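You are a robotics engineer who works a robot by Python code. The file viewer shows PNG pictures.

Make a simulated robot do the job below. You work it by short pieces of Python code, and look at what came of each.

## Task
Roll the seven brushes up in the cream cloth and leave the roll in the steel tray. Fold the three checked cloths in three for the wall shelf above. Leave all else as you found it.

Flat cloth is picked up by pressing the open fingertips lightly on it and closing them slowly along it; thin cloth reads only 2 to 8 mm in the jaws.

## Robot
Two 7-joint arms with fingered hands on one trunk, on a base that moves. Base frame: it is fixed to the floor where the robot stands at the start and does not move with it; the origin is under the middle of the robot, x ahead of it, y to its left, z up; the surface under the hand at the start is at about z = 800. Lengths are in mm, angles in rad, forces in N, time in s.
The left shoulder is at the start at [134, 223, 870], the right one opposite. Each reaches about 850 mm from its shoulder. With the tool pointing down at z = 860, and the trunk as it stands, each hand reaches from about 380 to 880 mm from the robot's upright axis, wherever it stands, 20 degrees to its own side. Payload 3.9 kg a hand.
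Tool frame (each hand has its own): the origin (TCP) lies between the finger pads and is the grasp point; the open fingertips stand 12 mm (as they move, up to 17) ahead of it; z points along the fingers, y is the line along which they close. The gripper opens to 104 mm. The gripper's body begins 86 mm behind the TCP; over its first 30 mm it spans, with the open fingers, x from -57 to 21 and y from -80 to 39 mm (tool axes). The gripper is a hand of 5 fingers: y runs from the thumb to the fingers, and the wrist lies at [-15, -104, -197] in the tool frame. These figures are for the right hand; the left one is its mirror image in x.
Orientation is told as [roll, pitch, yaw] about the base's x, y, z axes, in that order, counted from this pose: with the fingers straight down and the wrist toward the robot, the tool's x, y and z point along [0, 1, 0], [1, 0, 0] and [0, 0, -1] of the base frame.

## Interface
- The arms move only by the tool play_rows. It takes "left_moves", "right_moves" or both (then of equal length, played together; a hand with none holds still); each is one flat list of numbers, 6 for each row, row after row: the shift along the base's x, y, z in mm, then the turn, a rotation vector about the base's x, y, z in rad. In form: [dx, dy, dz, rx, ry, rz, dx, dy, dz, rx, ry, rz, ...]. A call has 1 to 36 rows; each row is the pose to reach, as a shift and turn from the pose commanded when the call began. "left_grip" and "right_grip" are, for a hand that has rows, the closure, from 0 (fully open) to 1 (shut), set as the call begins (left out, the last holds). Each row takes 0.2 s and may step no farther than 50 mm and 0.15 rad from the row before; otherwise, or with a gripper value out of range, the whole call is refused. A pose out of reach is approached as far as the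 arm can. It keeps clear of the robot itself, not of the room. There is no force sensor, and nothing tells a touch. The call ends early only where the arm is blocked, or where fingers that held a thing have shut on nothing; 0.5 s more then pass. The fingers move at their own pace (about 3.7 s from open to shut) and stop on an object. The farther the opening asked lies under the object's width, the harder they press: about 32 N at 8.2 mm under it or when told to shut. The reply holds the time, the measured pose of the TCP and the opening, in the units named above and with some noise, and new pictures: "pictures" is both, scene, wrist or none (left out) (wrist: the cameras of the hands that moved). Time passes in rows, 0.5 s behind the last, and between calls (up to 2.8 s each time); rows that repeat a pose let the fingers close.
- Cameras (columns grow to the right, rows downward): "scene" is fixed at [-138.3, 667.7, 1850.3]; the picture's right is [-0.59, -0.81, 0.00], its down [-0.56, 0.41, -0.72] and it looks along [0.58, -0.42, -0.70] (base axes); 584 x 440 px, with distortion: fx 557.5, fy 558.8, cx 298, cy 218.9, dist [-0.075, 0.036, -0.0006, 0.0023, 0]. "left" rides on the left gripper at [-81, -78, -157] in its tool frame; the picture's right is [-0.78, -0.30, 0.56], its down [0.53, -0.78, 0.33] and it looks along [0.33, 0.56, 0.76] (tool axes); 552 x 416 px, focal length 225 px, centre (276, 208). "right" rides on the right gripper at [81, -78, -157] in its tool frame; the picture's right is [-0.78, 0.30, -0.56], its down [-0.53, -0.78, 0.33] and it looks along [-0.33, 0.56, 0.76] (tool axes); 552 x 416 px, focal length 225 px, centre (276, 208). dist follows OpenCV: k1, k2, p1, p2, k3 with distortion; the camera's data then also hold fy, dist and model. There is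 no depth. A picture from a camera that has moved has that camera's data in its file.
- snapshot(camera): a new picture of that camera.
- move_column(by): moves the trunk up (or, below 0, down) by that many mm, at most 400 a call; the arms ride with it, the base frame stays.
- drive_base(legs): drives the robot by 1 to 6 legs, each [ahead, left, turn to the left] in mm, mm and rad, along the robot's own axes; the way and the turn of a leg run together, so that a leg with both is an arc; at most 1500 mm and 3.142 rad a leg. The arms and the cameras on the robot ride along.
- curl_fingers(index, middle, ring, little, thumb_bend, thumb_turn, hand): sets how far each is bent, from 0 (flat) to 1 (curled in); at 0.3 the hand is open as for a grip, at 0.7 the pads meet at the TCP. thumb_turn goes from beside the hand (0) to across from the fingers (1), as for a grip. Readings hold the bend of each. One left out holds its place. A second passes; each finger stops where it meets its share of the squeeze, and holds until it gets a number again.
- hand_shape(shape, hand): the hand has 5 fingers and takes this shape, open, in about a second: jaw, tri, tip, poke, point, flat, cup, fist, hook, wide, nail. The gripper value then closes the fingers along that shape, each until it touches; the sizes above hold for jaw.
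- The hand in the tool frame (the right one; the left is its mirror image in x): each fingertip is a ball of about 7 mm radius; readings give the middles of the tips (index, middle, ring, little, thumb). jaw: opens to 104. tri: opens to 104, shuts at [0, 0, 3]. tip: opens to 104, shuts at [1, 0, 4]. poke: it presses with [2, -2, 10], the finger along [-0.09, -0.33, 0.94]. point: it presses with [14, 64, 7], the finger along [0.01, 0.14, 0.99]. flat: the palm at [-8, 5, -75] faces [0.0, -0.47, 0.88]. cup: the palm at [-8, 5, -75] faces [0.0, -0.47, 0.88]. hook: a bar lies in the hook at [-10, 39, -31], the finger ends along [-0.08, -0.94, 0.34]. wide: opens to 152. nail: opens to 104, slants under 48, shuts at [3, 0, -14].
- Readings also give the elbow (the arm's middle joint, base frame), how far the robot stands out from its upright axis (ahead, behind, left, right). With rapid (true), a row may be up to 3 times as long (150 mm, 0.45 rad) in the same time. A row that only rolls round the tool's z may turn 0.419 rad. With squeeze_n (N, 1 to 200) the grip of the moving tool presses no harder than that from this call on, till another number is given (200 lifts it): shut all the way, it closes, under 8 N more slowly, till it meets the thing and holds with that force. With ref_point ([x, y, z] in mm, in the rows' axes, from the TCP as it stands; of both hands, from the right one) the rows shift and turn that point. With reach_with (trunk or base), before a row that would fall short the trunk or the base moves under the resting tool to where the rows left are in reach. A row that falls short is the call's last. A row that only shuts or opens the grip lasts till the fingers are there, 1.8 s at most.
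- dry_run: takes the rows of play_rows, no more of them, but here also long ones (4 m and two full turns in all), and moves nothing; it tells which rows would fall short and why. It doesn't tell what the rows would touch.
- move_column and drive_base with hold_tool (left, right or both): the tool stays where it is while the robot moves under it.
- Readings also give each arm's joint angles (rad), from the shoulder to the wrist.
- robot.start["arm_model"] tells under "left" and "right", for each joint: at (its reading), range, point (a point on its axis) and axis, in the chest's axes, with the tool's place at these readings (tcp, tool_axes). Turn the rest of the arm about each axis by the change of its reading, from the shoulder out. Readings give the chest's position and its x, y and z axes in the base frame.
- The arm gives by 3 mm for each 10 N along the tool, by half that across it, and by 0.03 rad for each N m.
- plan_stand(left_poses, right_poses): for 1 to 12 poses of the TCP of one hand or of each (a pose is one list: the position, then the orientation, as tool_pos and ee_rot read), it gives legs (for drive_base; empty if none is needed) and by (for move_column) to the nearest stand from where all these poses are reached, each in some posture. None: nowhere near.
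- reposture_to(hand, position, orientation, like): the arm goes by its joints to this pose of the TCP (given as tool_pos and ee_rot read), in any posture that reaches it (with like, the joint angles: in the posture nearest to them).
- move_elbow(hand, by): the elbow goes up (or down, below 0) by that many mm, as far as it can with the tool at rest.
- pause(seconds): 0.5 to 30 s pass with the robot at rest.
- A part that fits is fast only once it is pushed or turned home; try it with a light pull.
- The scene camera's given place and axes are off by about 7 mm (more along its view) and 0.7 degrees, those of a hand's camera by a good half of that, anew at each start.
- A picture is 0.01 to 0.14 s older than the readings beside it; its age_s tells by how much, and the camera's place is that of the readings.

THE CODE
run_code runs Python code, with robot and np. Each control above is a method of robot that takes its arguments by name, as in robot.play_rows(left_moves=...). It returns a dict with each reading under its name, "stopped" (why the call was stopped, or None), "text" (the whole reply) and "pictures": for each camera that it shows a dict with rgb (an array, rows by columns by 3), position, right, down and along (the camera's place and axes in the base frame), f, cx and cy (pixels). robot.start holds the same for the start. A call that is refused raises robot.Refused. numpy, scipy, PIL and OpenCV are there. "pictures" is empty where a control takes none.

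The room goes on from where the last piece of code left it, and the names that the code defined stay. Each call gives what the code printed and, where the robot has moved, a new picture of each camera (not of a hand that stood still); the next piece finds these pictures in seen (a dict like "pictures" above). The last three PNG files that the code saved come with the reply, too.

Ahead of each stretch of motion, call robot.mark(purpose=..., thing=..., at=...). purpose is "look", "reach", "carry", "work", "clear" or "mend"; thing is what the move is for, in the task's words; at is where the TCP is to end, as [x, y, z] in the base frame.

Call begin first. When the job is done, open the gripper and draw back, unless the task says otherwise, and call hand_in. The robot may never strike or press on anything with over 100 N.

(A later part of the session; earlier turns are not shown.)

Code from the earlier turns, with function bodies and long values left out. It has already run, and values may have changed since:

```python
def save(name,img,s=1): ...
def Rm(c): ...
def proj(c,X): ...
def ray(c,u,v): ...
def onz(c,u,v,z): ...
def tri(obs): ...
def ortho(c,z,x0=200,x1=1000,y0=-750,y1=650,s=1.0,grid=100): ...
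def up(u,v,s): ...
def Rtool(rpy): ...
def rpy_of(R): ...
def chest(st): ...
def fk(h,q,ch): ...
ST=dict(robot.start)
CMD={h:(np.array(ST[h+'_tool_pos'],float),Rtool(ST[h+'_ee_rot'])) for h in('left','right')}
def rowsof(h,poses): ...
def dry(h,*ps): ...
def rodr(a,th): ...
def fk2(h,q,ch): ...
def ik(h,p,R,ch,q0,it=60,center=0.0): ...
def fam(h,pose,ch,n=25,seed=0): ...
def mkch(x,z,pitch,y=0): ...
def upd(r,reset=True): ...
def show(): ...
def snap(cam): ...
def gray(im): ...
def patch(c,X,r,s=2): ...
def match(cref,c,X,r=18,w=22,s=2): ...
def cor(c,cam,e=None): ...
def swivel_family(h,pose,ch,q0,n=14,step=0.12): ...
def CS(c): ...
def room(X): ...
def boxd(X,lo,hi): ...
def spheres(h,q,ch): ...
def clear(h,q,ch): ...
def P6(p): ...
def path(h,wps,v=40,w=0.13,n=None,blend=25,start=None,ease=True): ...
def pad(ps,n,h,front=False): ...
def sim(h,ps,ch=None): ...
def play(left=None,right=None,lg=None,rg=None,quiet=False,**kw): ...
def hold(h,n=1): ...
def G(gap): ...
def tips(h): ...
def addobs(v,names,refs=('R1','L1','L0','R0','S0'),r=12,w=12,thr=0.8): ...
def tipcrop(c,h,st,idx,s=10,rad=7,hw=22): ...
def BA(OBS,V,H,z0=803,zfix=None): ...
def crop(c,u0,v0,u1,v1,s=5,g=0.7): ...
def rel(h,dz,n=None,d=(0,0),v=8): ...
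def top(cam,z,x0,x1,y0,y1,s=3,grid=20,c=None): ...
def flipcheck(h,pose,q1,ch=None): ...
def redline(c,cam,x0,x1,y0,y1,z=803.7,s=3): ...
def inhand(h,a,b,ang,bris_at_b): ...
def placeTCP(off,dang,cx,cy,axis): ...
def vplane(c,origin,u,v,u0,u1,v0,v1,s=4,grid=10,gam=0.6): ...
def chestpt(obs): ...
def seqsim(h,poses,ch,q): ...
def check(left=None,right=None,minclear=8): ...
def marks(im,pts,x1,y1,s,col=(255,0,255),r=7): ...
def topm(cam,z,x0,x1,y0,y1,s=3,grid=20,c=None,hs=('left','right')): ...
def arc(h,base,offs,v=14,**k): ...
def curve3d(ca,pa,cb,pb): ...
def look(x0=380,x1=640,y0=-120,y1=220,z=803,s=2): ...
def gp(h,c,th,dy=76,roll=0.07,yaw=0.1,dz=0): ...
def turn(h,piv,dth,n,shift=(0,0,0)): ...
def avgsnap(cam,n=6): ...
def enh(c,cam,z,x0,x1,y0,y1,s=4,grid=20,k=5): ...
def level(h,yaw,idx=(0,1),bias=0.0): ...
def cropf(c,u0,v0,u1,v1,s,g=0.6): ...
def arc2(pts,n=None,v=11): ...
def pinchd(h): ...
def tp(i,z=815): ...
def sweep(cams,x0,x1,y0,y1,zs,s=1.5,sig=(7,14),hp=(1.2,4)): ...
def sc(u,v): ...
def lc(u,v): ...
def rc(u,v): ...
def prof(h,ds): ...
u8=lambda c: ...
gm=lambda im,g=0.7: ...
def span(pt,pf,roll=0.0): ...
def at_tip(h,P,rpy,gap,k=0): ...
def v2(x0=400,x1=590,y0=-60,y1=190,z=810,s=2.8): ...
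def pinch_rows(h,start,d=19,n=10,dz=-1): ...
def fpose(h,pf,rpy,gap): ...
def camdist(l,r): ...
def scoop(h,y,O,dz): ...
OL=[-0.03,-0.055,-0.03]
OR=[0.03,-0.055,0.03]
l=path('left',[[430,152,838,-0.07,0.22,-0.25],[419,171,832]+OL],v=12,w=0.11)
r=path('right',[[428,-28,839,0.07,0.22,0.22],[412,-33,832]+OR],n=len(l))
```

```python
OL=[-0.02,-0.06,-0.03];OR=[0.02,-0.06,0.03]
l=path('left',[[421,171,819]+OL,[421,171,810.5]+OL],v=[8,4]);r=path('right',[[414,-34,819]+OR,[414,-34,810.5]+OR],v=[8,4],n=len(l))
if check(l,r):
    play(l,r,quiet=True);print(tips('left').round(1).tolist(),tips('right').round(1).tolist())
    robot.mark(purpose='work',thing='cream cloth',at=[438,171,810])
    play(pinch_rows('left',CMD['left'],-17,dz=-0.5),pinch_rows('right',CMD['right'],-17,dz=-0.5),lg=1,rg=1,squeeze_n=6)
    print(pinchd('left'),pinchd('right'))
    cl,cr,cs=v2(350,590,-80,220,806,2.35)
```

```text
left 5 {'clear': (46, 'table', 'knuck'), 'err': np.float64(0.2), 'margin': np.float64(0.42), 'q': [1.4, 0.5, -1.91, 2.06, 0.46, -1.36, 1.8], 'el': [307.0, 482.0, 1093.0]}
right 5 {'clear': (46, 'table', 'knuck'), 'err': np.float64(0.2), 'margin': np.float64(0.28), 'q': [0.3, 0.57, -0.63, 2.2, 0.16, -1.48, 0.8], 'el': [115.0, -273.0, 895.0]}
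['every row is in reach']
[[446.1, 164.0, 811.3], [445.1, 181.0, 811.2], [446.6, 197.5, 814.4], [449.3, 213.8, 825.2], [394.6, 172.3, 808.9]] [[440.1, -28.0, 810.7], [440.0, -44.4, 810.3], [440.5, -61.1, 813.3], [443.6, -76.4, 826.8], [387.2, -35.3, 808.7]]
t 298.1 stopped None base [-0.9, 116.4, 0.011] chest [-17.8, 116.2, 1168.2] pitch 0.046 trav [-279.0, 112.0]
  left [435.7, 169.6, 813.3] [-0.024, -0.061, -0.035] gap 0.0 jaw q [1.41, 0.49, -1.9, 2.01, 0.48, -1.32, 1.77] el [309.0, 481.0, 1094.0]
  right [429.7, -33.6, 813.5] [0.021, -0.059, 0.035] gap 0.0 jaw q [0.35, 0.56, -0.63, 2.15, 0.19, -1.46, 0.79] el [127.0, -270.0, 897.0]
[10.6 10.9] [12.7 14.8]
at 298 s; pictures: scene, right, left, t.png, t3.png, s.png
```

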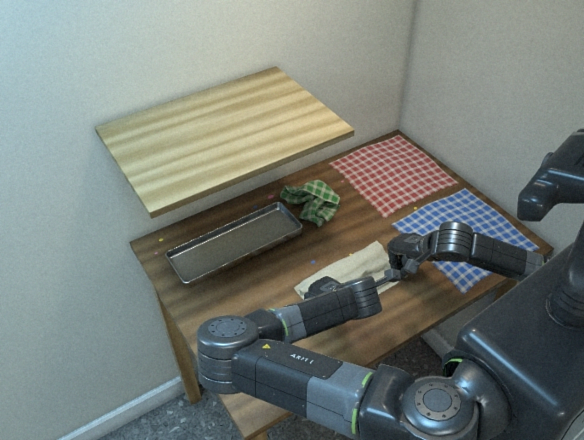

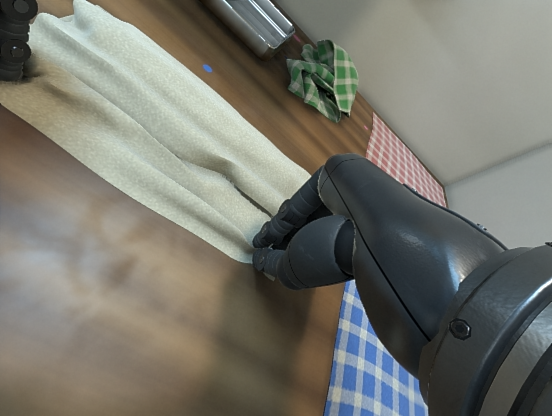

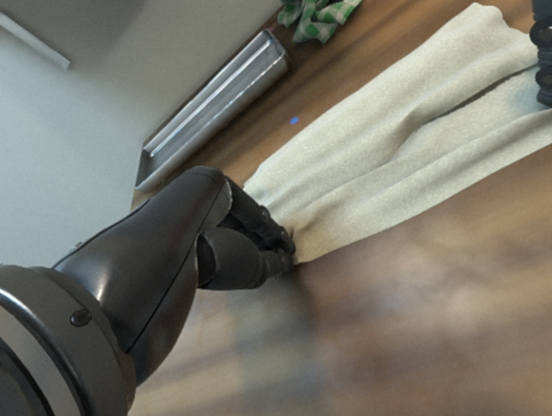

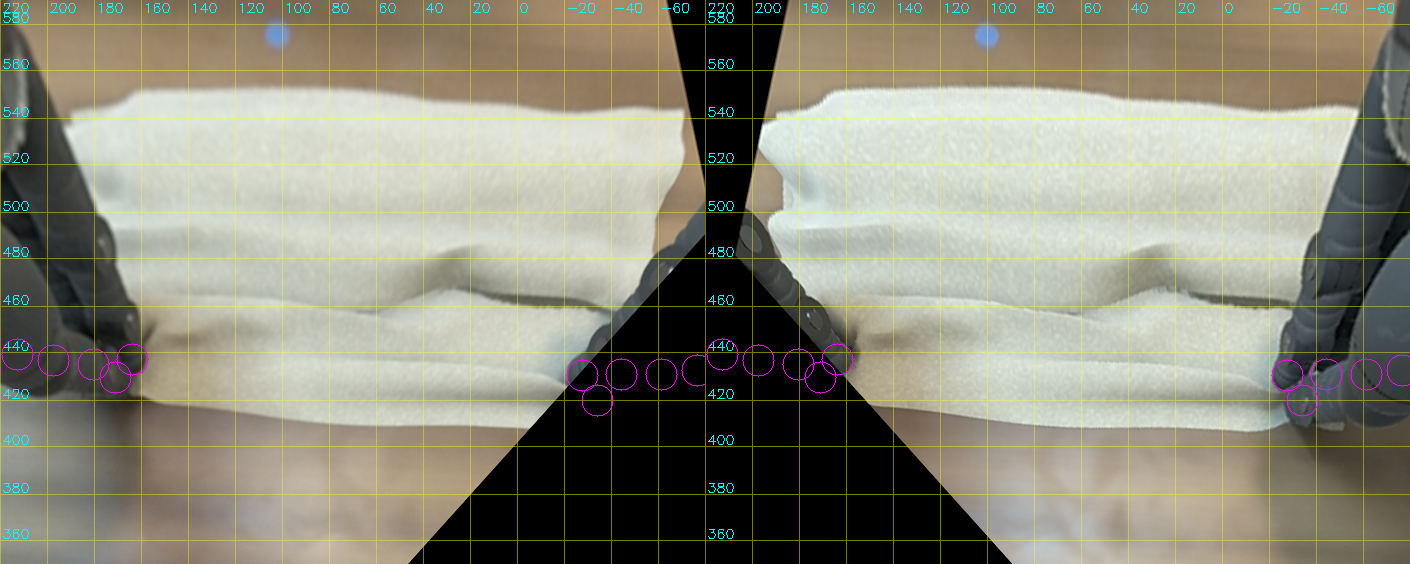

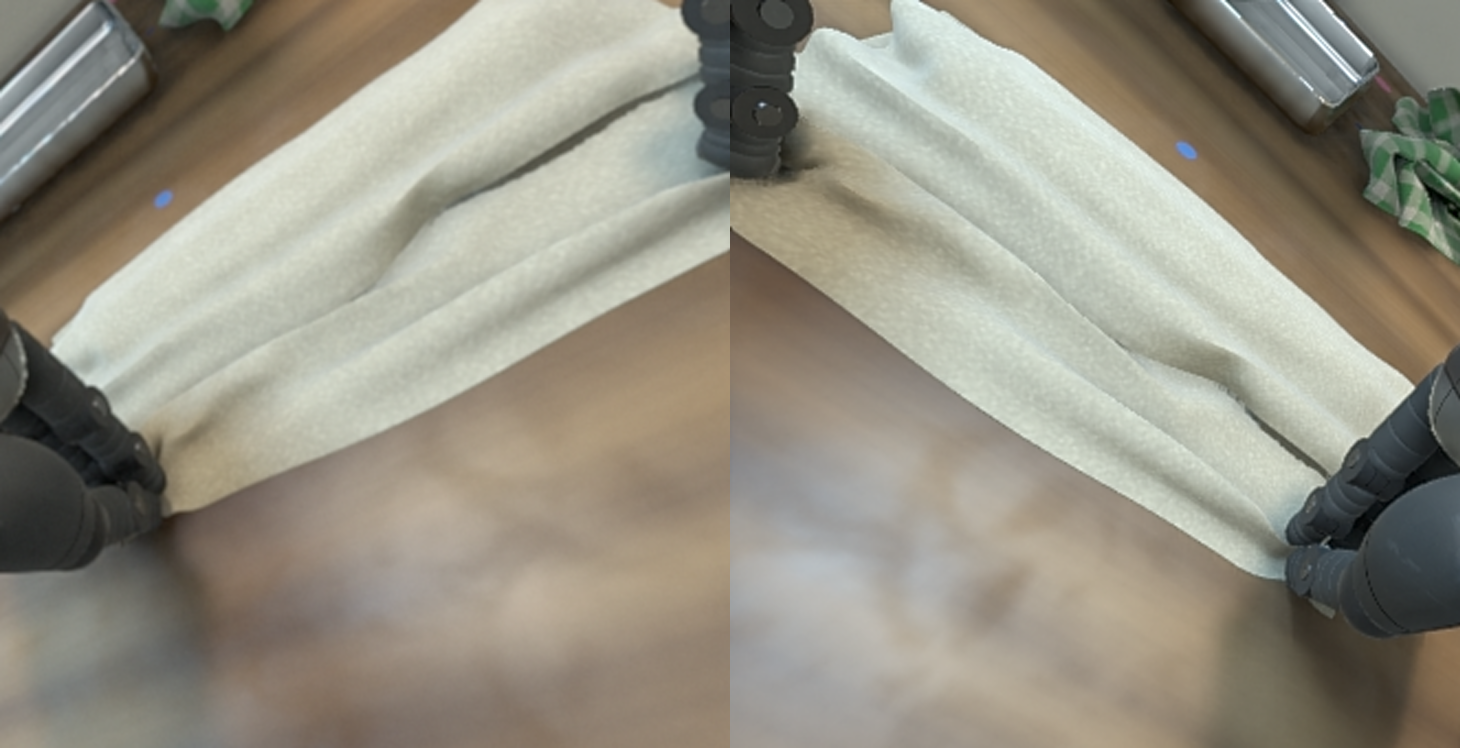

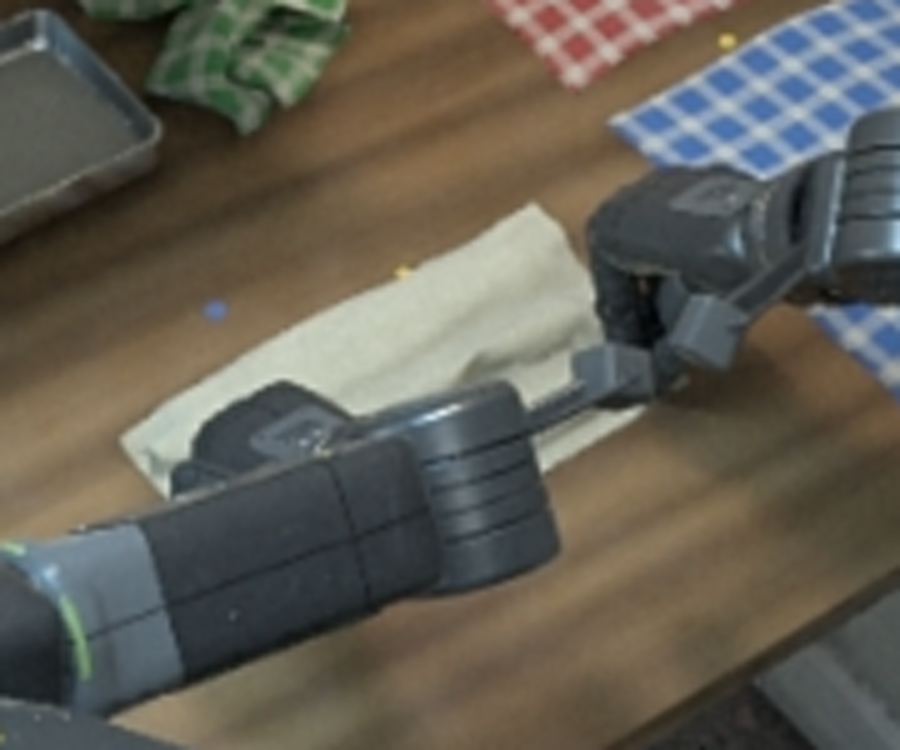

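```python
def tpose(h,pt,rpy,gap): return at_tip(h,pt,rpy,gap,4)
def avgtips(h,n=6):
    out=[]
    for i in range(n):
        r=robot.dry_run(**{h+'_moves':[0,0,0,0,0,0]});out.append(r.get(h+'_fingertips'))
    return out
print(avgtips('left',3))
w=[tpose('left',[428,171,807.2],[-0.02,-0.2,-0.03],10),tpose('left',[410,171,807.2],[-0.02,-0.25,-0.03],26),tpose('left',[394,171,807.0],[-0.02,-0.12,-0.03],37),tpose('left',[394,171,806],[-0.02,-0.022,-0.03],37)]
l=path('left',w,v=8,w=0.1)
if check(l):
    robot.mark(purpose='mend',thing='cream cloth',at=list(map(float,l[-1][0].round())))
    play(l,lg=G(37));print(tips('left').round(1).tolist())
    cl,cr,cs=v2(350,590,-80,220,804,2.35)
```

```text
[None, None, None]
left 7 {'clear': (44, 'table', 'knuck'), 'err': np.float64(0.1), 'margin': np.float64(0.42), 'q': [1.41, 0.5, -1.89, 2.04, 0.51, -1.34, 1.77], 'el': [306.0, 481.0, 1095.0]}
['every row is in reach']
t 300.0 stopped None base [-1.0, 116.4, 0.011] chest [-17.5, 116.4, 1168.0] pitch 0.046 trav [-279.0, 112.0]
  left [418.1, 170.1, 811.9] [-0.026, -0.024, -0.033] gap 33.3 jaw q [1.4, 0.5, -1.89, 2.05, 0.5, -1.35, 1.77] el [307.0, 484.0, 1091.0]
  right [430.4, -33.4, 813.5] [0.021, -0.061, 0.035] gap 0.0 jaw q [0.35, 0.56, -0.63, 2.15, 0.18, -1.46, 0.79] el [127.0, -270.0, 897.0]
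[[436.5, 163.1, 809.3], [440.4, 180.4, 808.2], [436.4, 196.2, 811.2], [440.1, 213.0, 824.8], [393.6, 170.6, 810.0]]
at 300 s; pictures: scene, left, t.png, t3.png, s.png
```

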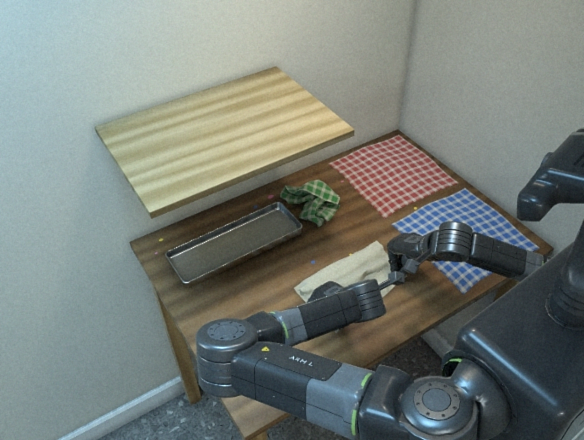

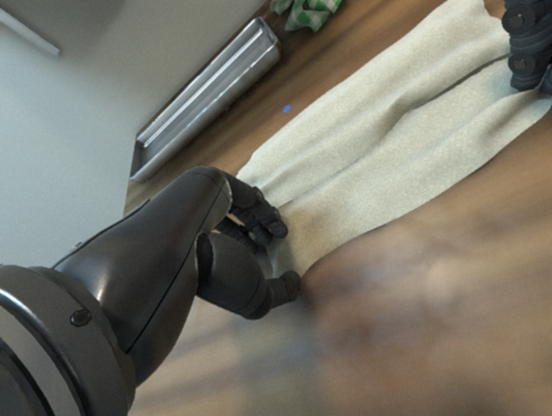

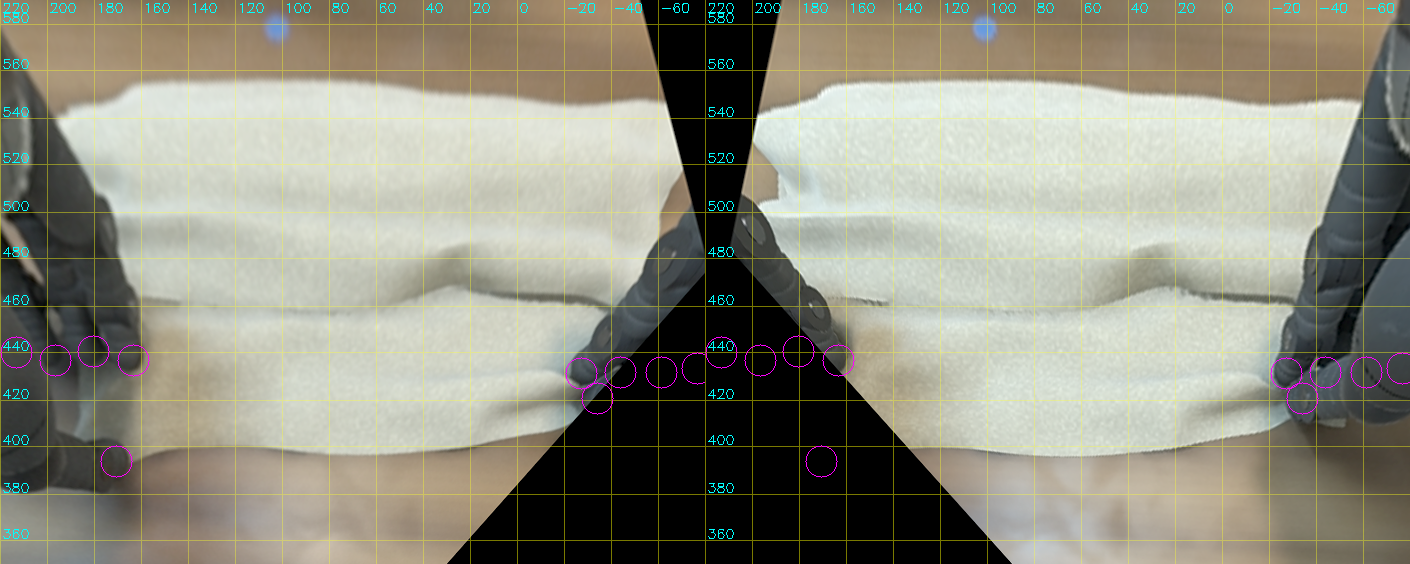

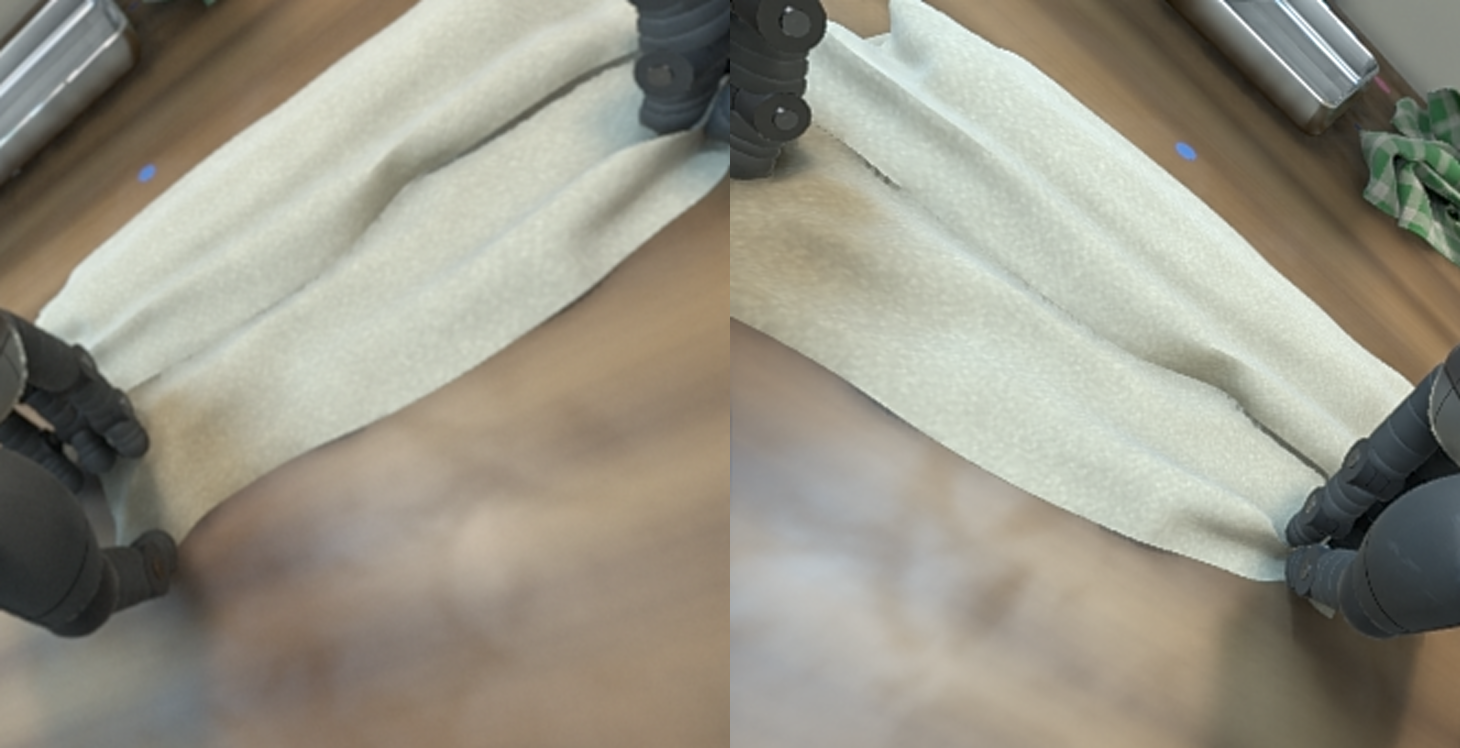

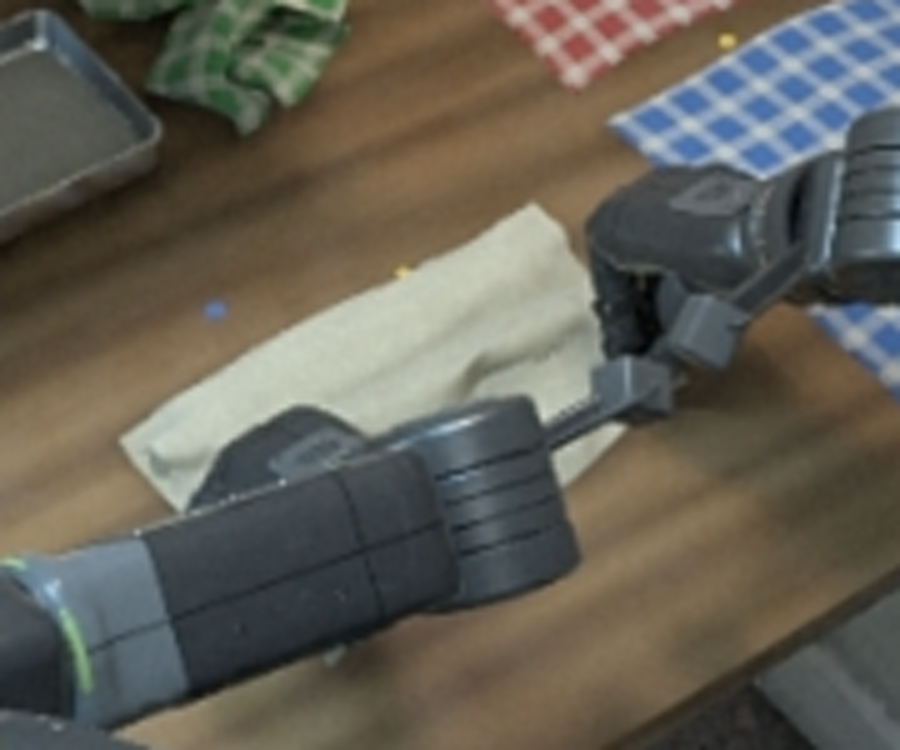

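```python
print(robot.dry_run(left_moves=[0,0,0,0,0,0])['text'])
print(robot.dry_run(left_moves=[0,0,0,0,0,0]).keys())
OL=[-0.02,-0.03,-0.03]
l=[tpose('left',[394,171,z],OL,38) for z in(809,811,811,809,807,805.6)]
play(l,lg=G(38.5));print(tips('left').round(1).tolist(),ST['left_fingertips'])
```

```text
every row is in reach
left fingertips at the last pose, as now bent (base frame): [[439.0, 164.0, 805.0], [442.0, 181.0, 804.0], [439.0, 197.0, 807.0], [442.0, 213.0, 820.0], [396.0, 171.0, 805.0]]
dict_keys(['stopped', 'text', 'every row is in reach', 'left fingertips at the last pose, as now bent (base frame)', 'pictures'])
t 301.5 stopped None base [-0.9, 116.4, 0.011] chest [-17.2, 116.4, 1168.5] pitch 0.046 trav [-279.0, 112.0]
  left [419.2, 170.3, 812.3] [-0.024, -0.026, -0.033] gap 39.0 jaw q [1.4, 0.5, -1.9, 2.05, 0.5, -1.34, 1.78] el [308.0, 483.0, 1094.0]
  right [430.6, -33.4, 813.5] [0.021, -0.061, 0.035] gap 0.0 jaw q [0.35, 0.56, -0.63, 2.15, 0.18, -1.46, 0.79] el [127.0, -270.0, 897.0]
[[445.2, 162.7, 809.0], [445.8, 180.3, 808.5], [447.5, 196.6, 812.4], [449.4, 212.5, 823.5], [392.2, 171.1, 808.5]] [[-6.6, 26.1, 4.1], [11.0, 26.1, 4.2], [27.2, 27.4, 0.0], [42.9, 29.1, -11.5], [0.0, -27.1, 3.1]]
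at 302 s; pictures: scene, left
```

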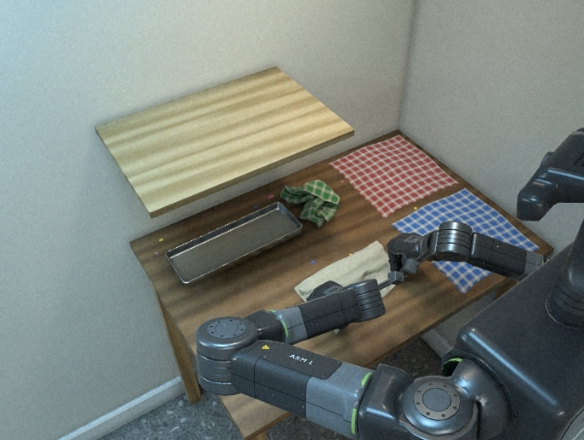

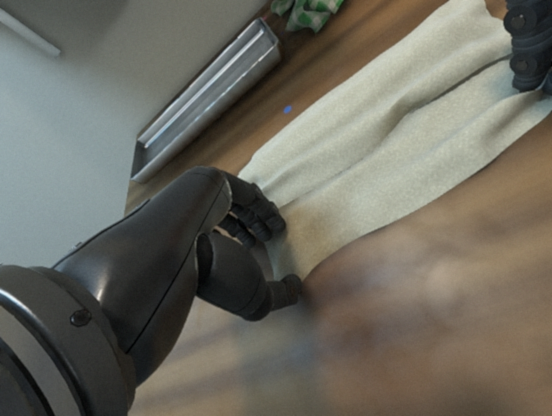

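```python
robot.mark(purpose='work',thing='cream cloth',at=[430,170,810])
play(pinch_rows('left',CMD['left'],-10,n=9,dz=1.0),lg=1,squeeze_n=12)
print(pinchd('left'),pinchd('right'),tips('left').round(1).tolist())
cl,cr,cs=v2(350,590,-80,220,806,2.35)
```

```text
t 303.8 stopped None base [-0.9, 116.4, 0.011] chest [-17.7, 116.4, 1168.4] pitch 0.046 trav [-279.0, 112.0]
  left [427.4, 169.6, 812.9] [-0.026, -0.024, -0.035] gap 0.0 jaw q [1.41, 0.5, -1.89, 2.02, 0.52, -1.32, 1.76] el [308.0, 482.0, 1095.0]
  right [430.3, -33.5, 813.5] [0.021, -0.061, 0.033] gap 0.0 jaw q [0.35, 0.56, -0.63, 2.15, 0.18, -1.46, 0.79] el [127.0, -270.0, 897.0]
[14.3 15.9] [13.1 16.6] [[429.4, 163.8, 810.0], [427.7, 181.2, 808.8], [427.5, 198.0, 810.8], [430.2, 212.7, 823.4], [416.5, 170.0, 808.5]]
at 304 s; pictures: scene, left, t.png, t3.png, s.png
```

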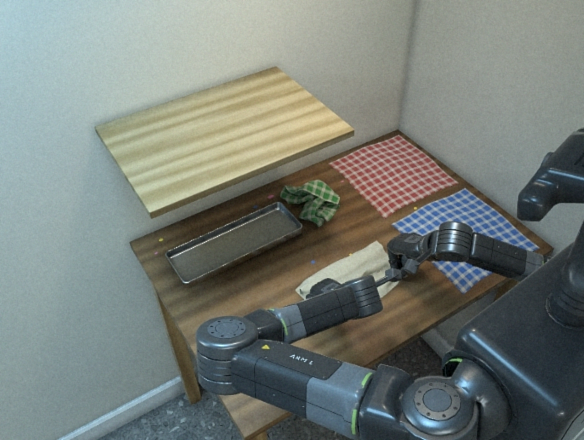

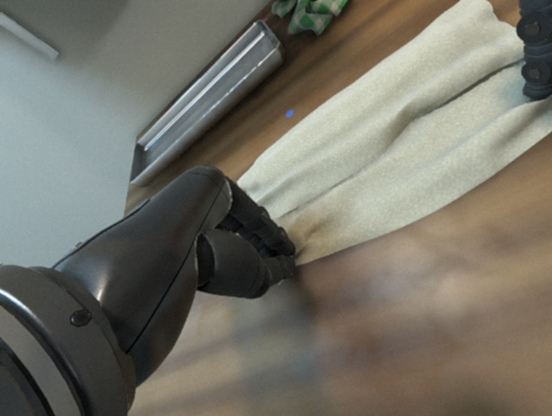

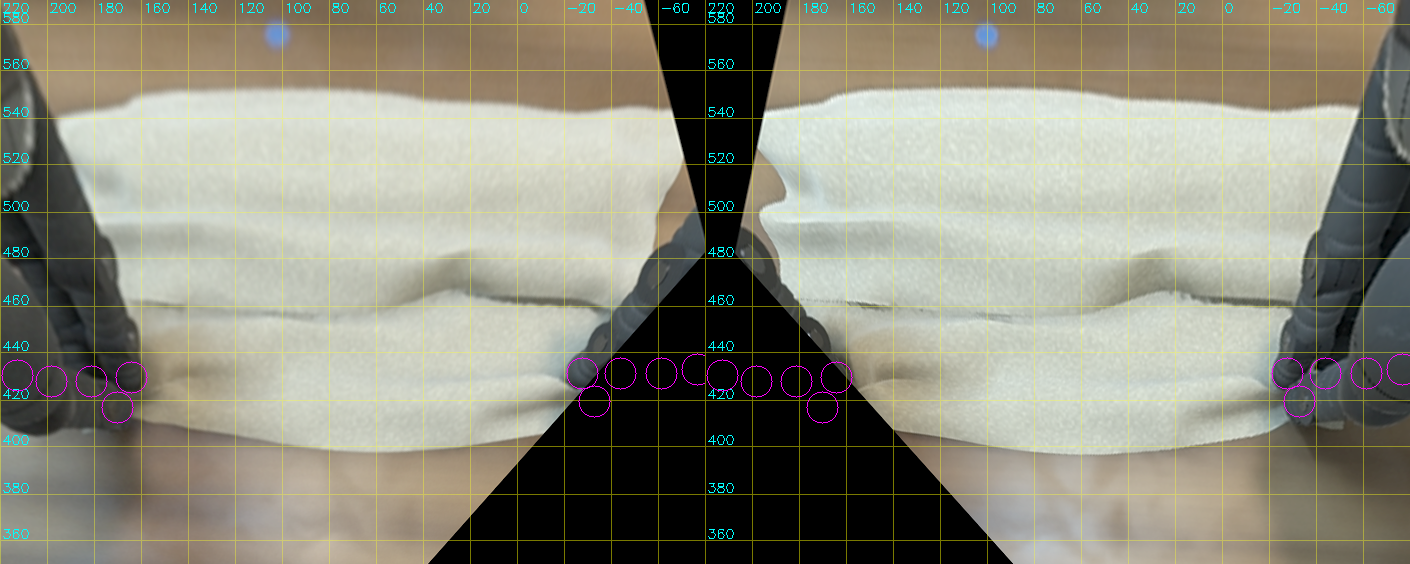

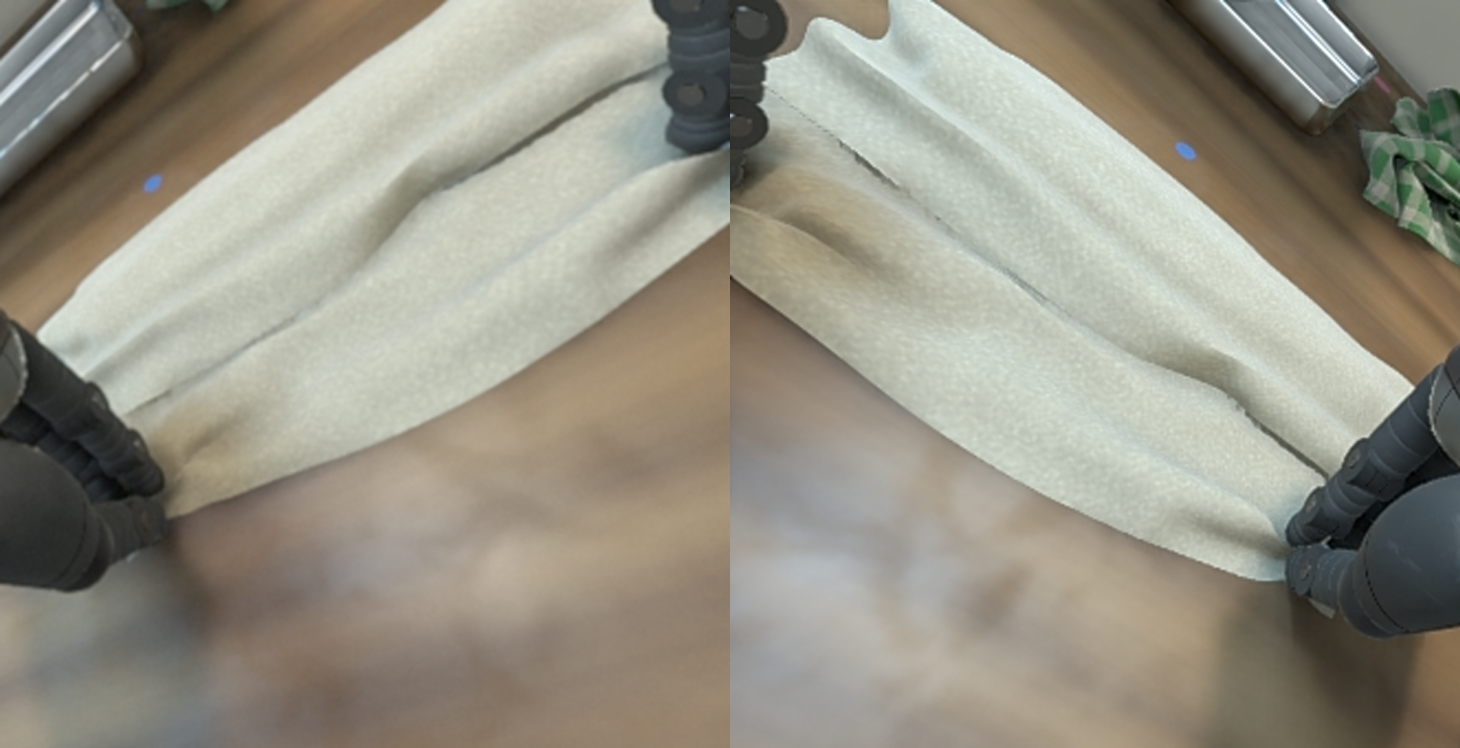

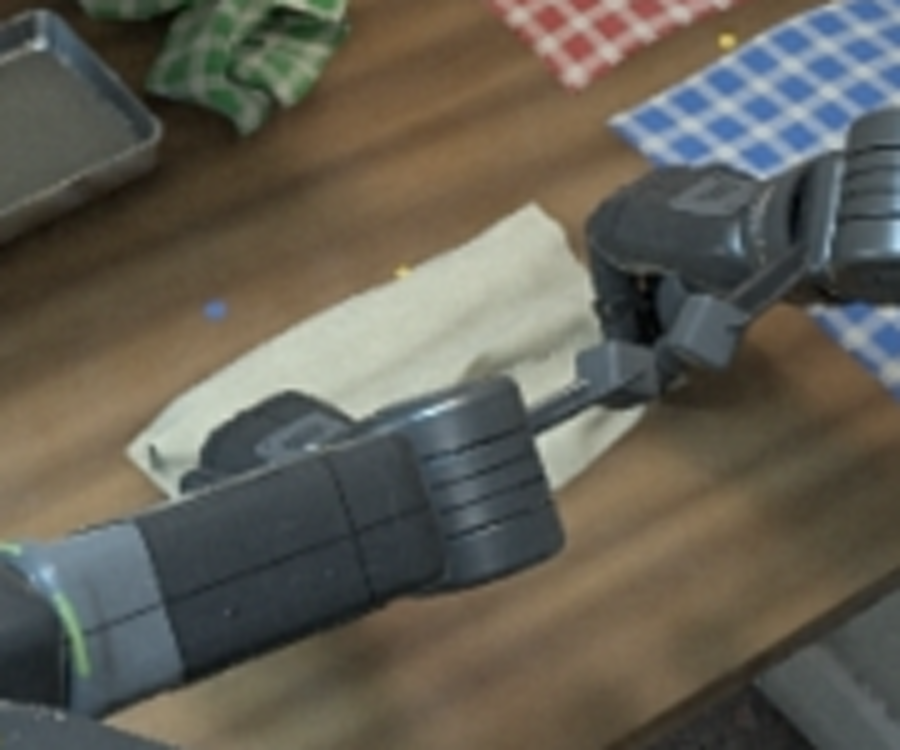

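```python
OL=[-0.03,-0.03,-0.03];OR=[0.03,-0.03,0.03]
l=path('left',[[432,170,828]+OL,[450,171,850]+OL,[478,172,866]+OL,[506,172,890]+OL],v=11);r=path('right',[[434,-34,828]+OR,[451,-35,850]+OR,[478,-36,866]+OR,[506,-36,890]+OR],v=11,n=len(l))
if check(l,r):
    robot.mark(purpose='work',thing='cream cloth',at=[506,172,890])
    play(l,r,lg=1,rg=1,squeeze_n=14)
    print(pinchd('left'),pinchd('right'))
    cl,cr,cs=v2(400,640,-80,220,815,2.35)
```

```text
left 13 {'clear': (50, 'table', 'knuck'), 'err': np.float64(0.3), 'margin': np.float64(0.48), 'q': [1.57, 0.49, -1.78, 1.85, 0.78, -1.23, 1.53], 'el': [314.0, 481.0, 1147.0]}
right 13 {'clear': (50, 'table', 'knuck'), 'err': np.float64(0.3), 'margin': np.float64(0.36), 'q': [0.66, 0.47, -0.57, 1.96, 0.39, -1.62, 0.67], 'el': [211.0, -244.0, 930.0]}
['every row is in reach']
t 307.2 stopped None base [-0.9, 116.4, 0.011] chest [-14.9, 116.4, 1168.3] pitch 0.048 trav [-279.0, 112.0]
  left [505.6, 172.6, 888.2] [-0.03, -0.03, -0.033] gap 0.0 jaw q [1.57, 0.5, -1.79, 1.86, 0.77, -1.23, 1.54] el [316.0, 482.0, 1146.0]
  right [506.4, -36.2, 889.4] [0.031, -0.028, 0.033] gap 0.0 jaw q [0.65, 0.48, -0.56, 1.97, 0.38, -1.61, 0.67] el [208.0, -244.0, 928.0]
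[13.6 14.7] [13.2 15.2]
at 307 s; pictures: scene, right, left, t.png, t3.png, s.png
```

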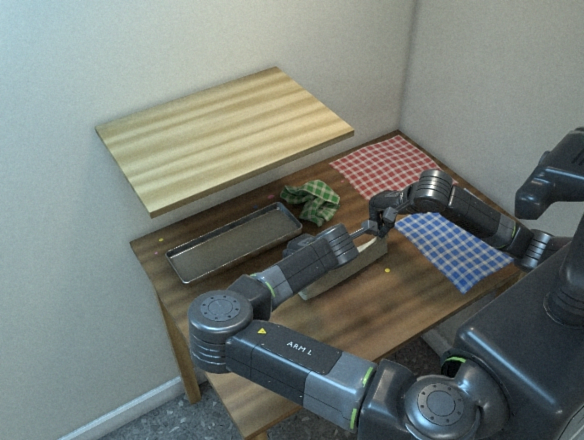

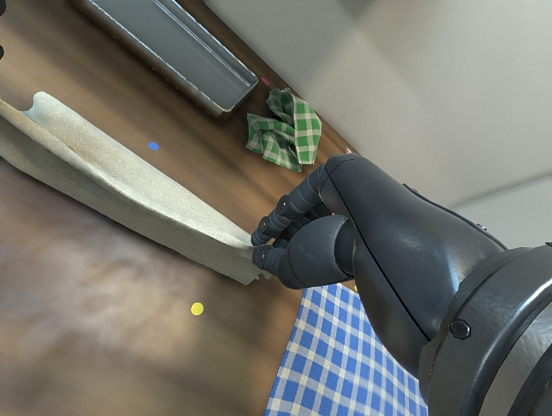

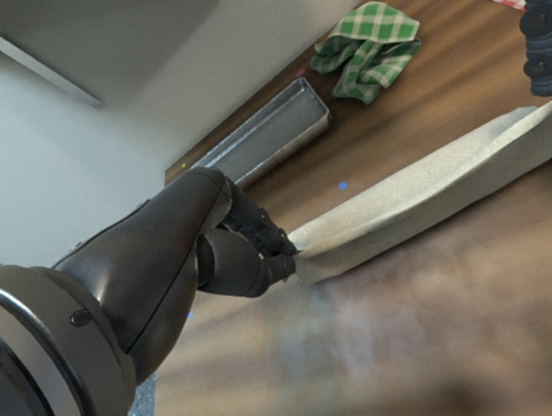

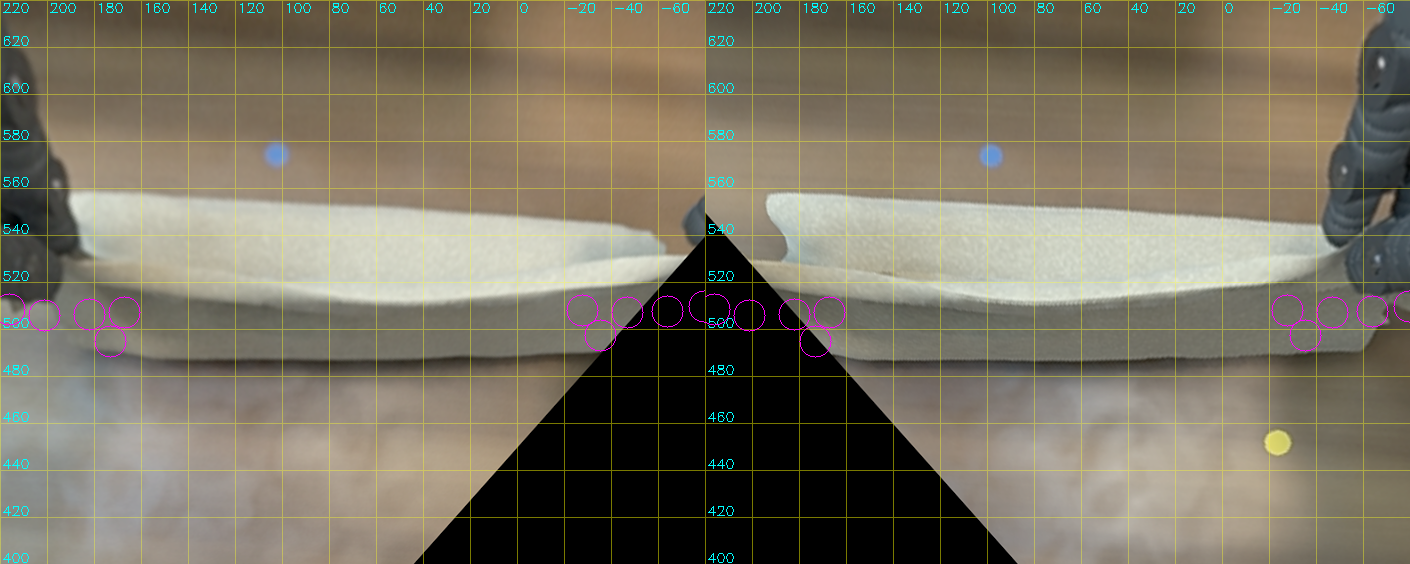

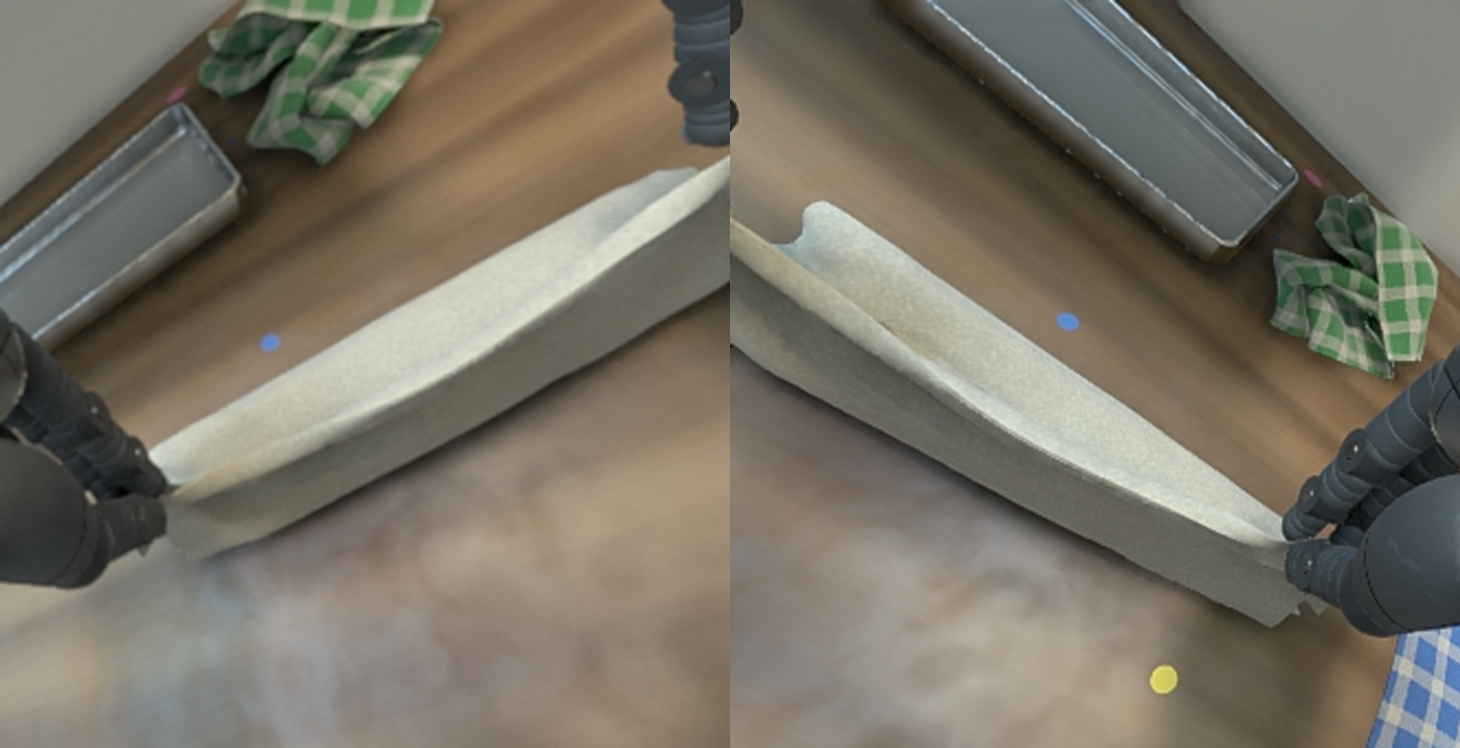

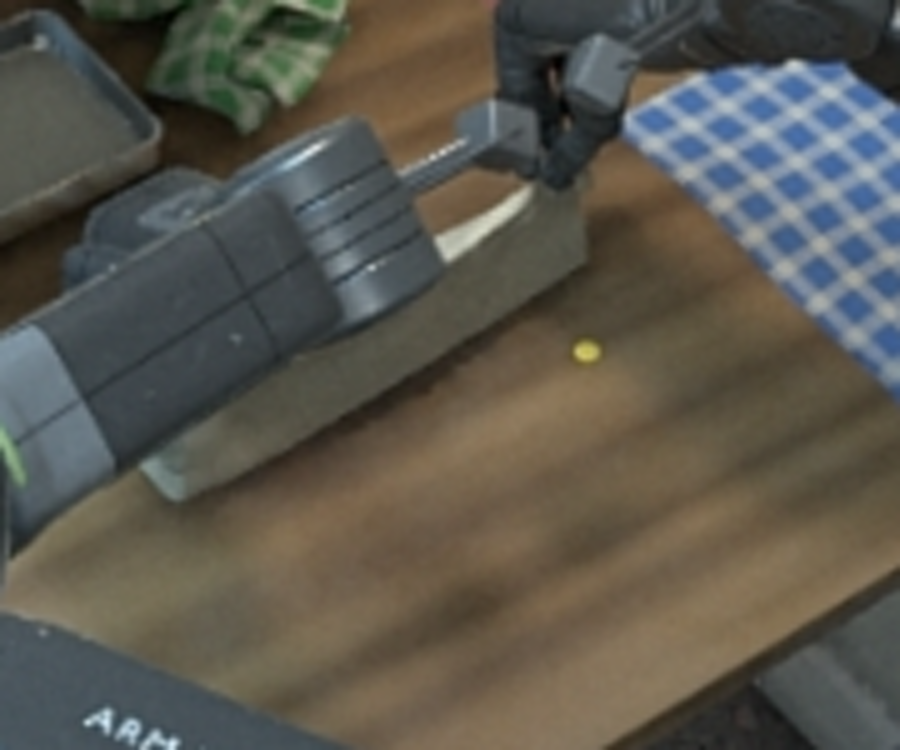

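```python
OL=[-0.03,0.27,-0.06];OR=[0.03,0.27,0.06]
l=path('left',[[524,172,906]+OL],v=6,w=0.06);r=path('right',[[524,-36,906]+OR],v=6,w=0.06,n=len(l))
print(camdist(l,r))
if check(l,r):
    robot.mark(purpose='work',thing='cream cloth',at=[524,172,906])
    play(l,r)
    print(pinchd('left'),pinchd('right'))
    cl,cr,cs=v2(420,660,-80,220,820,2.35)
```

```text
59.683732188090275
left 7 {'clear': (48, 'shelf', 'wrist'), 'err': np.float64(0.4), 'margin': np.float64(0.68), 'q': [1.63, 0.41, -1.71, 1.54, 1.25, -1.24, 1.15], 'el': [328.0, 456.0, 1164.0]}
right 7 {'clear': (57, 'shelf', 'wrist'), 'err': np.float64(0.2), 'margin': np.float64(0.17), 'q': [0.88, 0.37, -0.55, 1.66, 0.59, -1.83, 0.55], 'el': [268.0, -213.0, 967.0]}
['every row is in reach']
t 309.1 stopped None base [-0.9, 116.4, 0.011] chest [-14.2, 116.5, 1168.3] pitch 0.049 trav [-279.0, 112.0]
  left [523.4, 172.6, 903.7] [-0.031, 0.265, -0.065] gap 0.0 jaw q [1.61, 0.42, -1.7, 1.56, 1.23, -1.24, 1.16] el [327.0, 459.0, 1158.0]
  right [524.8, -35.9, 905.8] [0.028, 0.272, 0.063] gap 0.0 jaw q [0.87, 0.37, -0.55, 1.66, 0.59, -1.83, 0.55] el [266.0, -212.0, 966.0]
[13.6 14.7] [12.8 14.5]
at 309 s; pictures: scene, right, left, t.png, t3.png, s.png
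```

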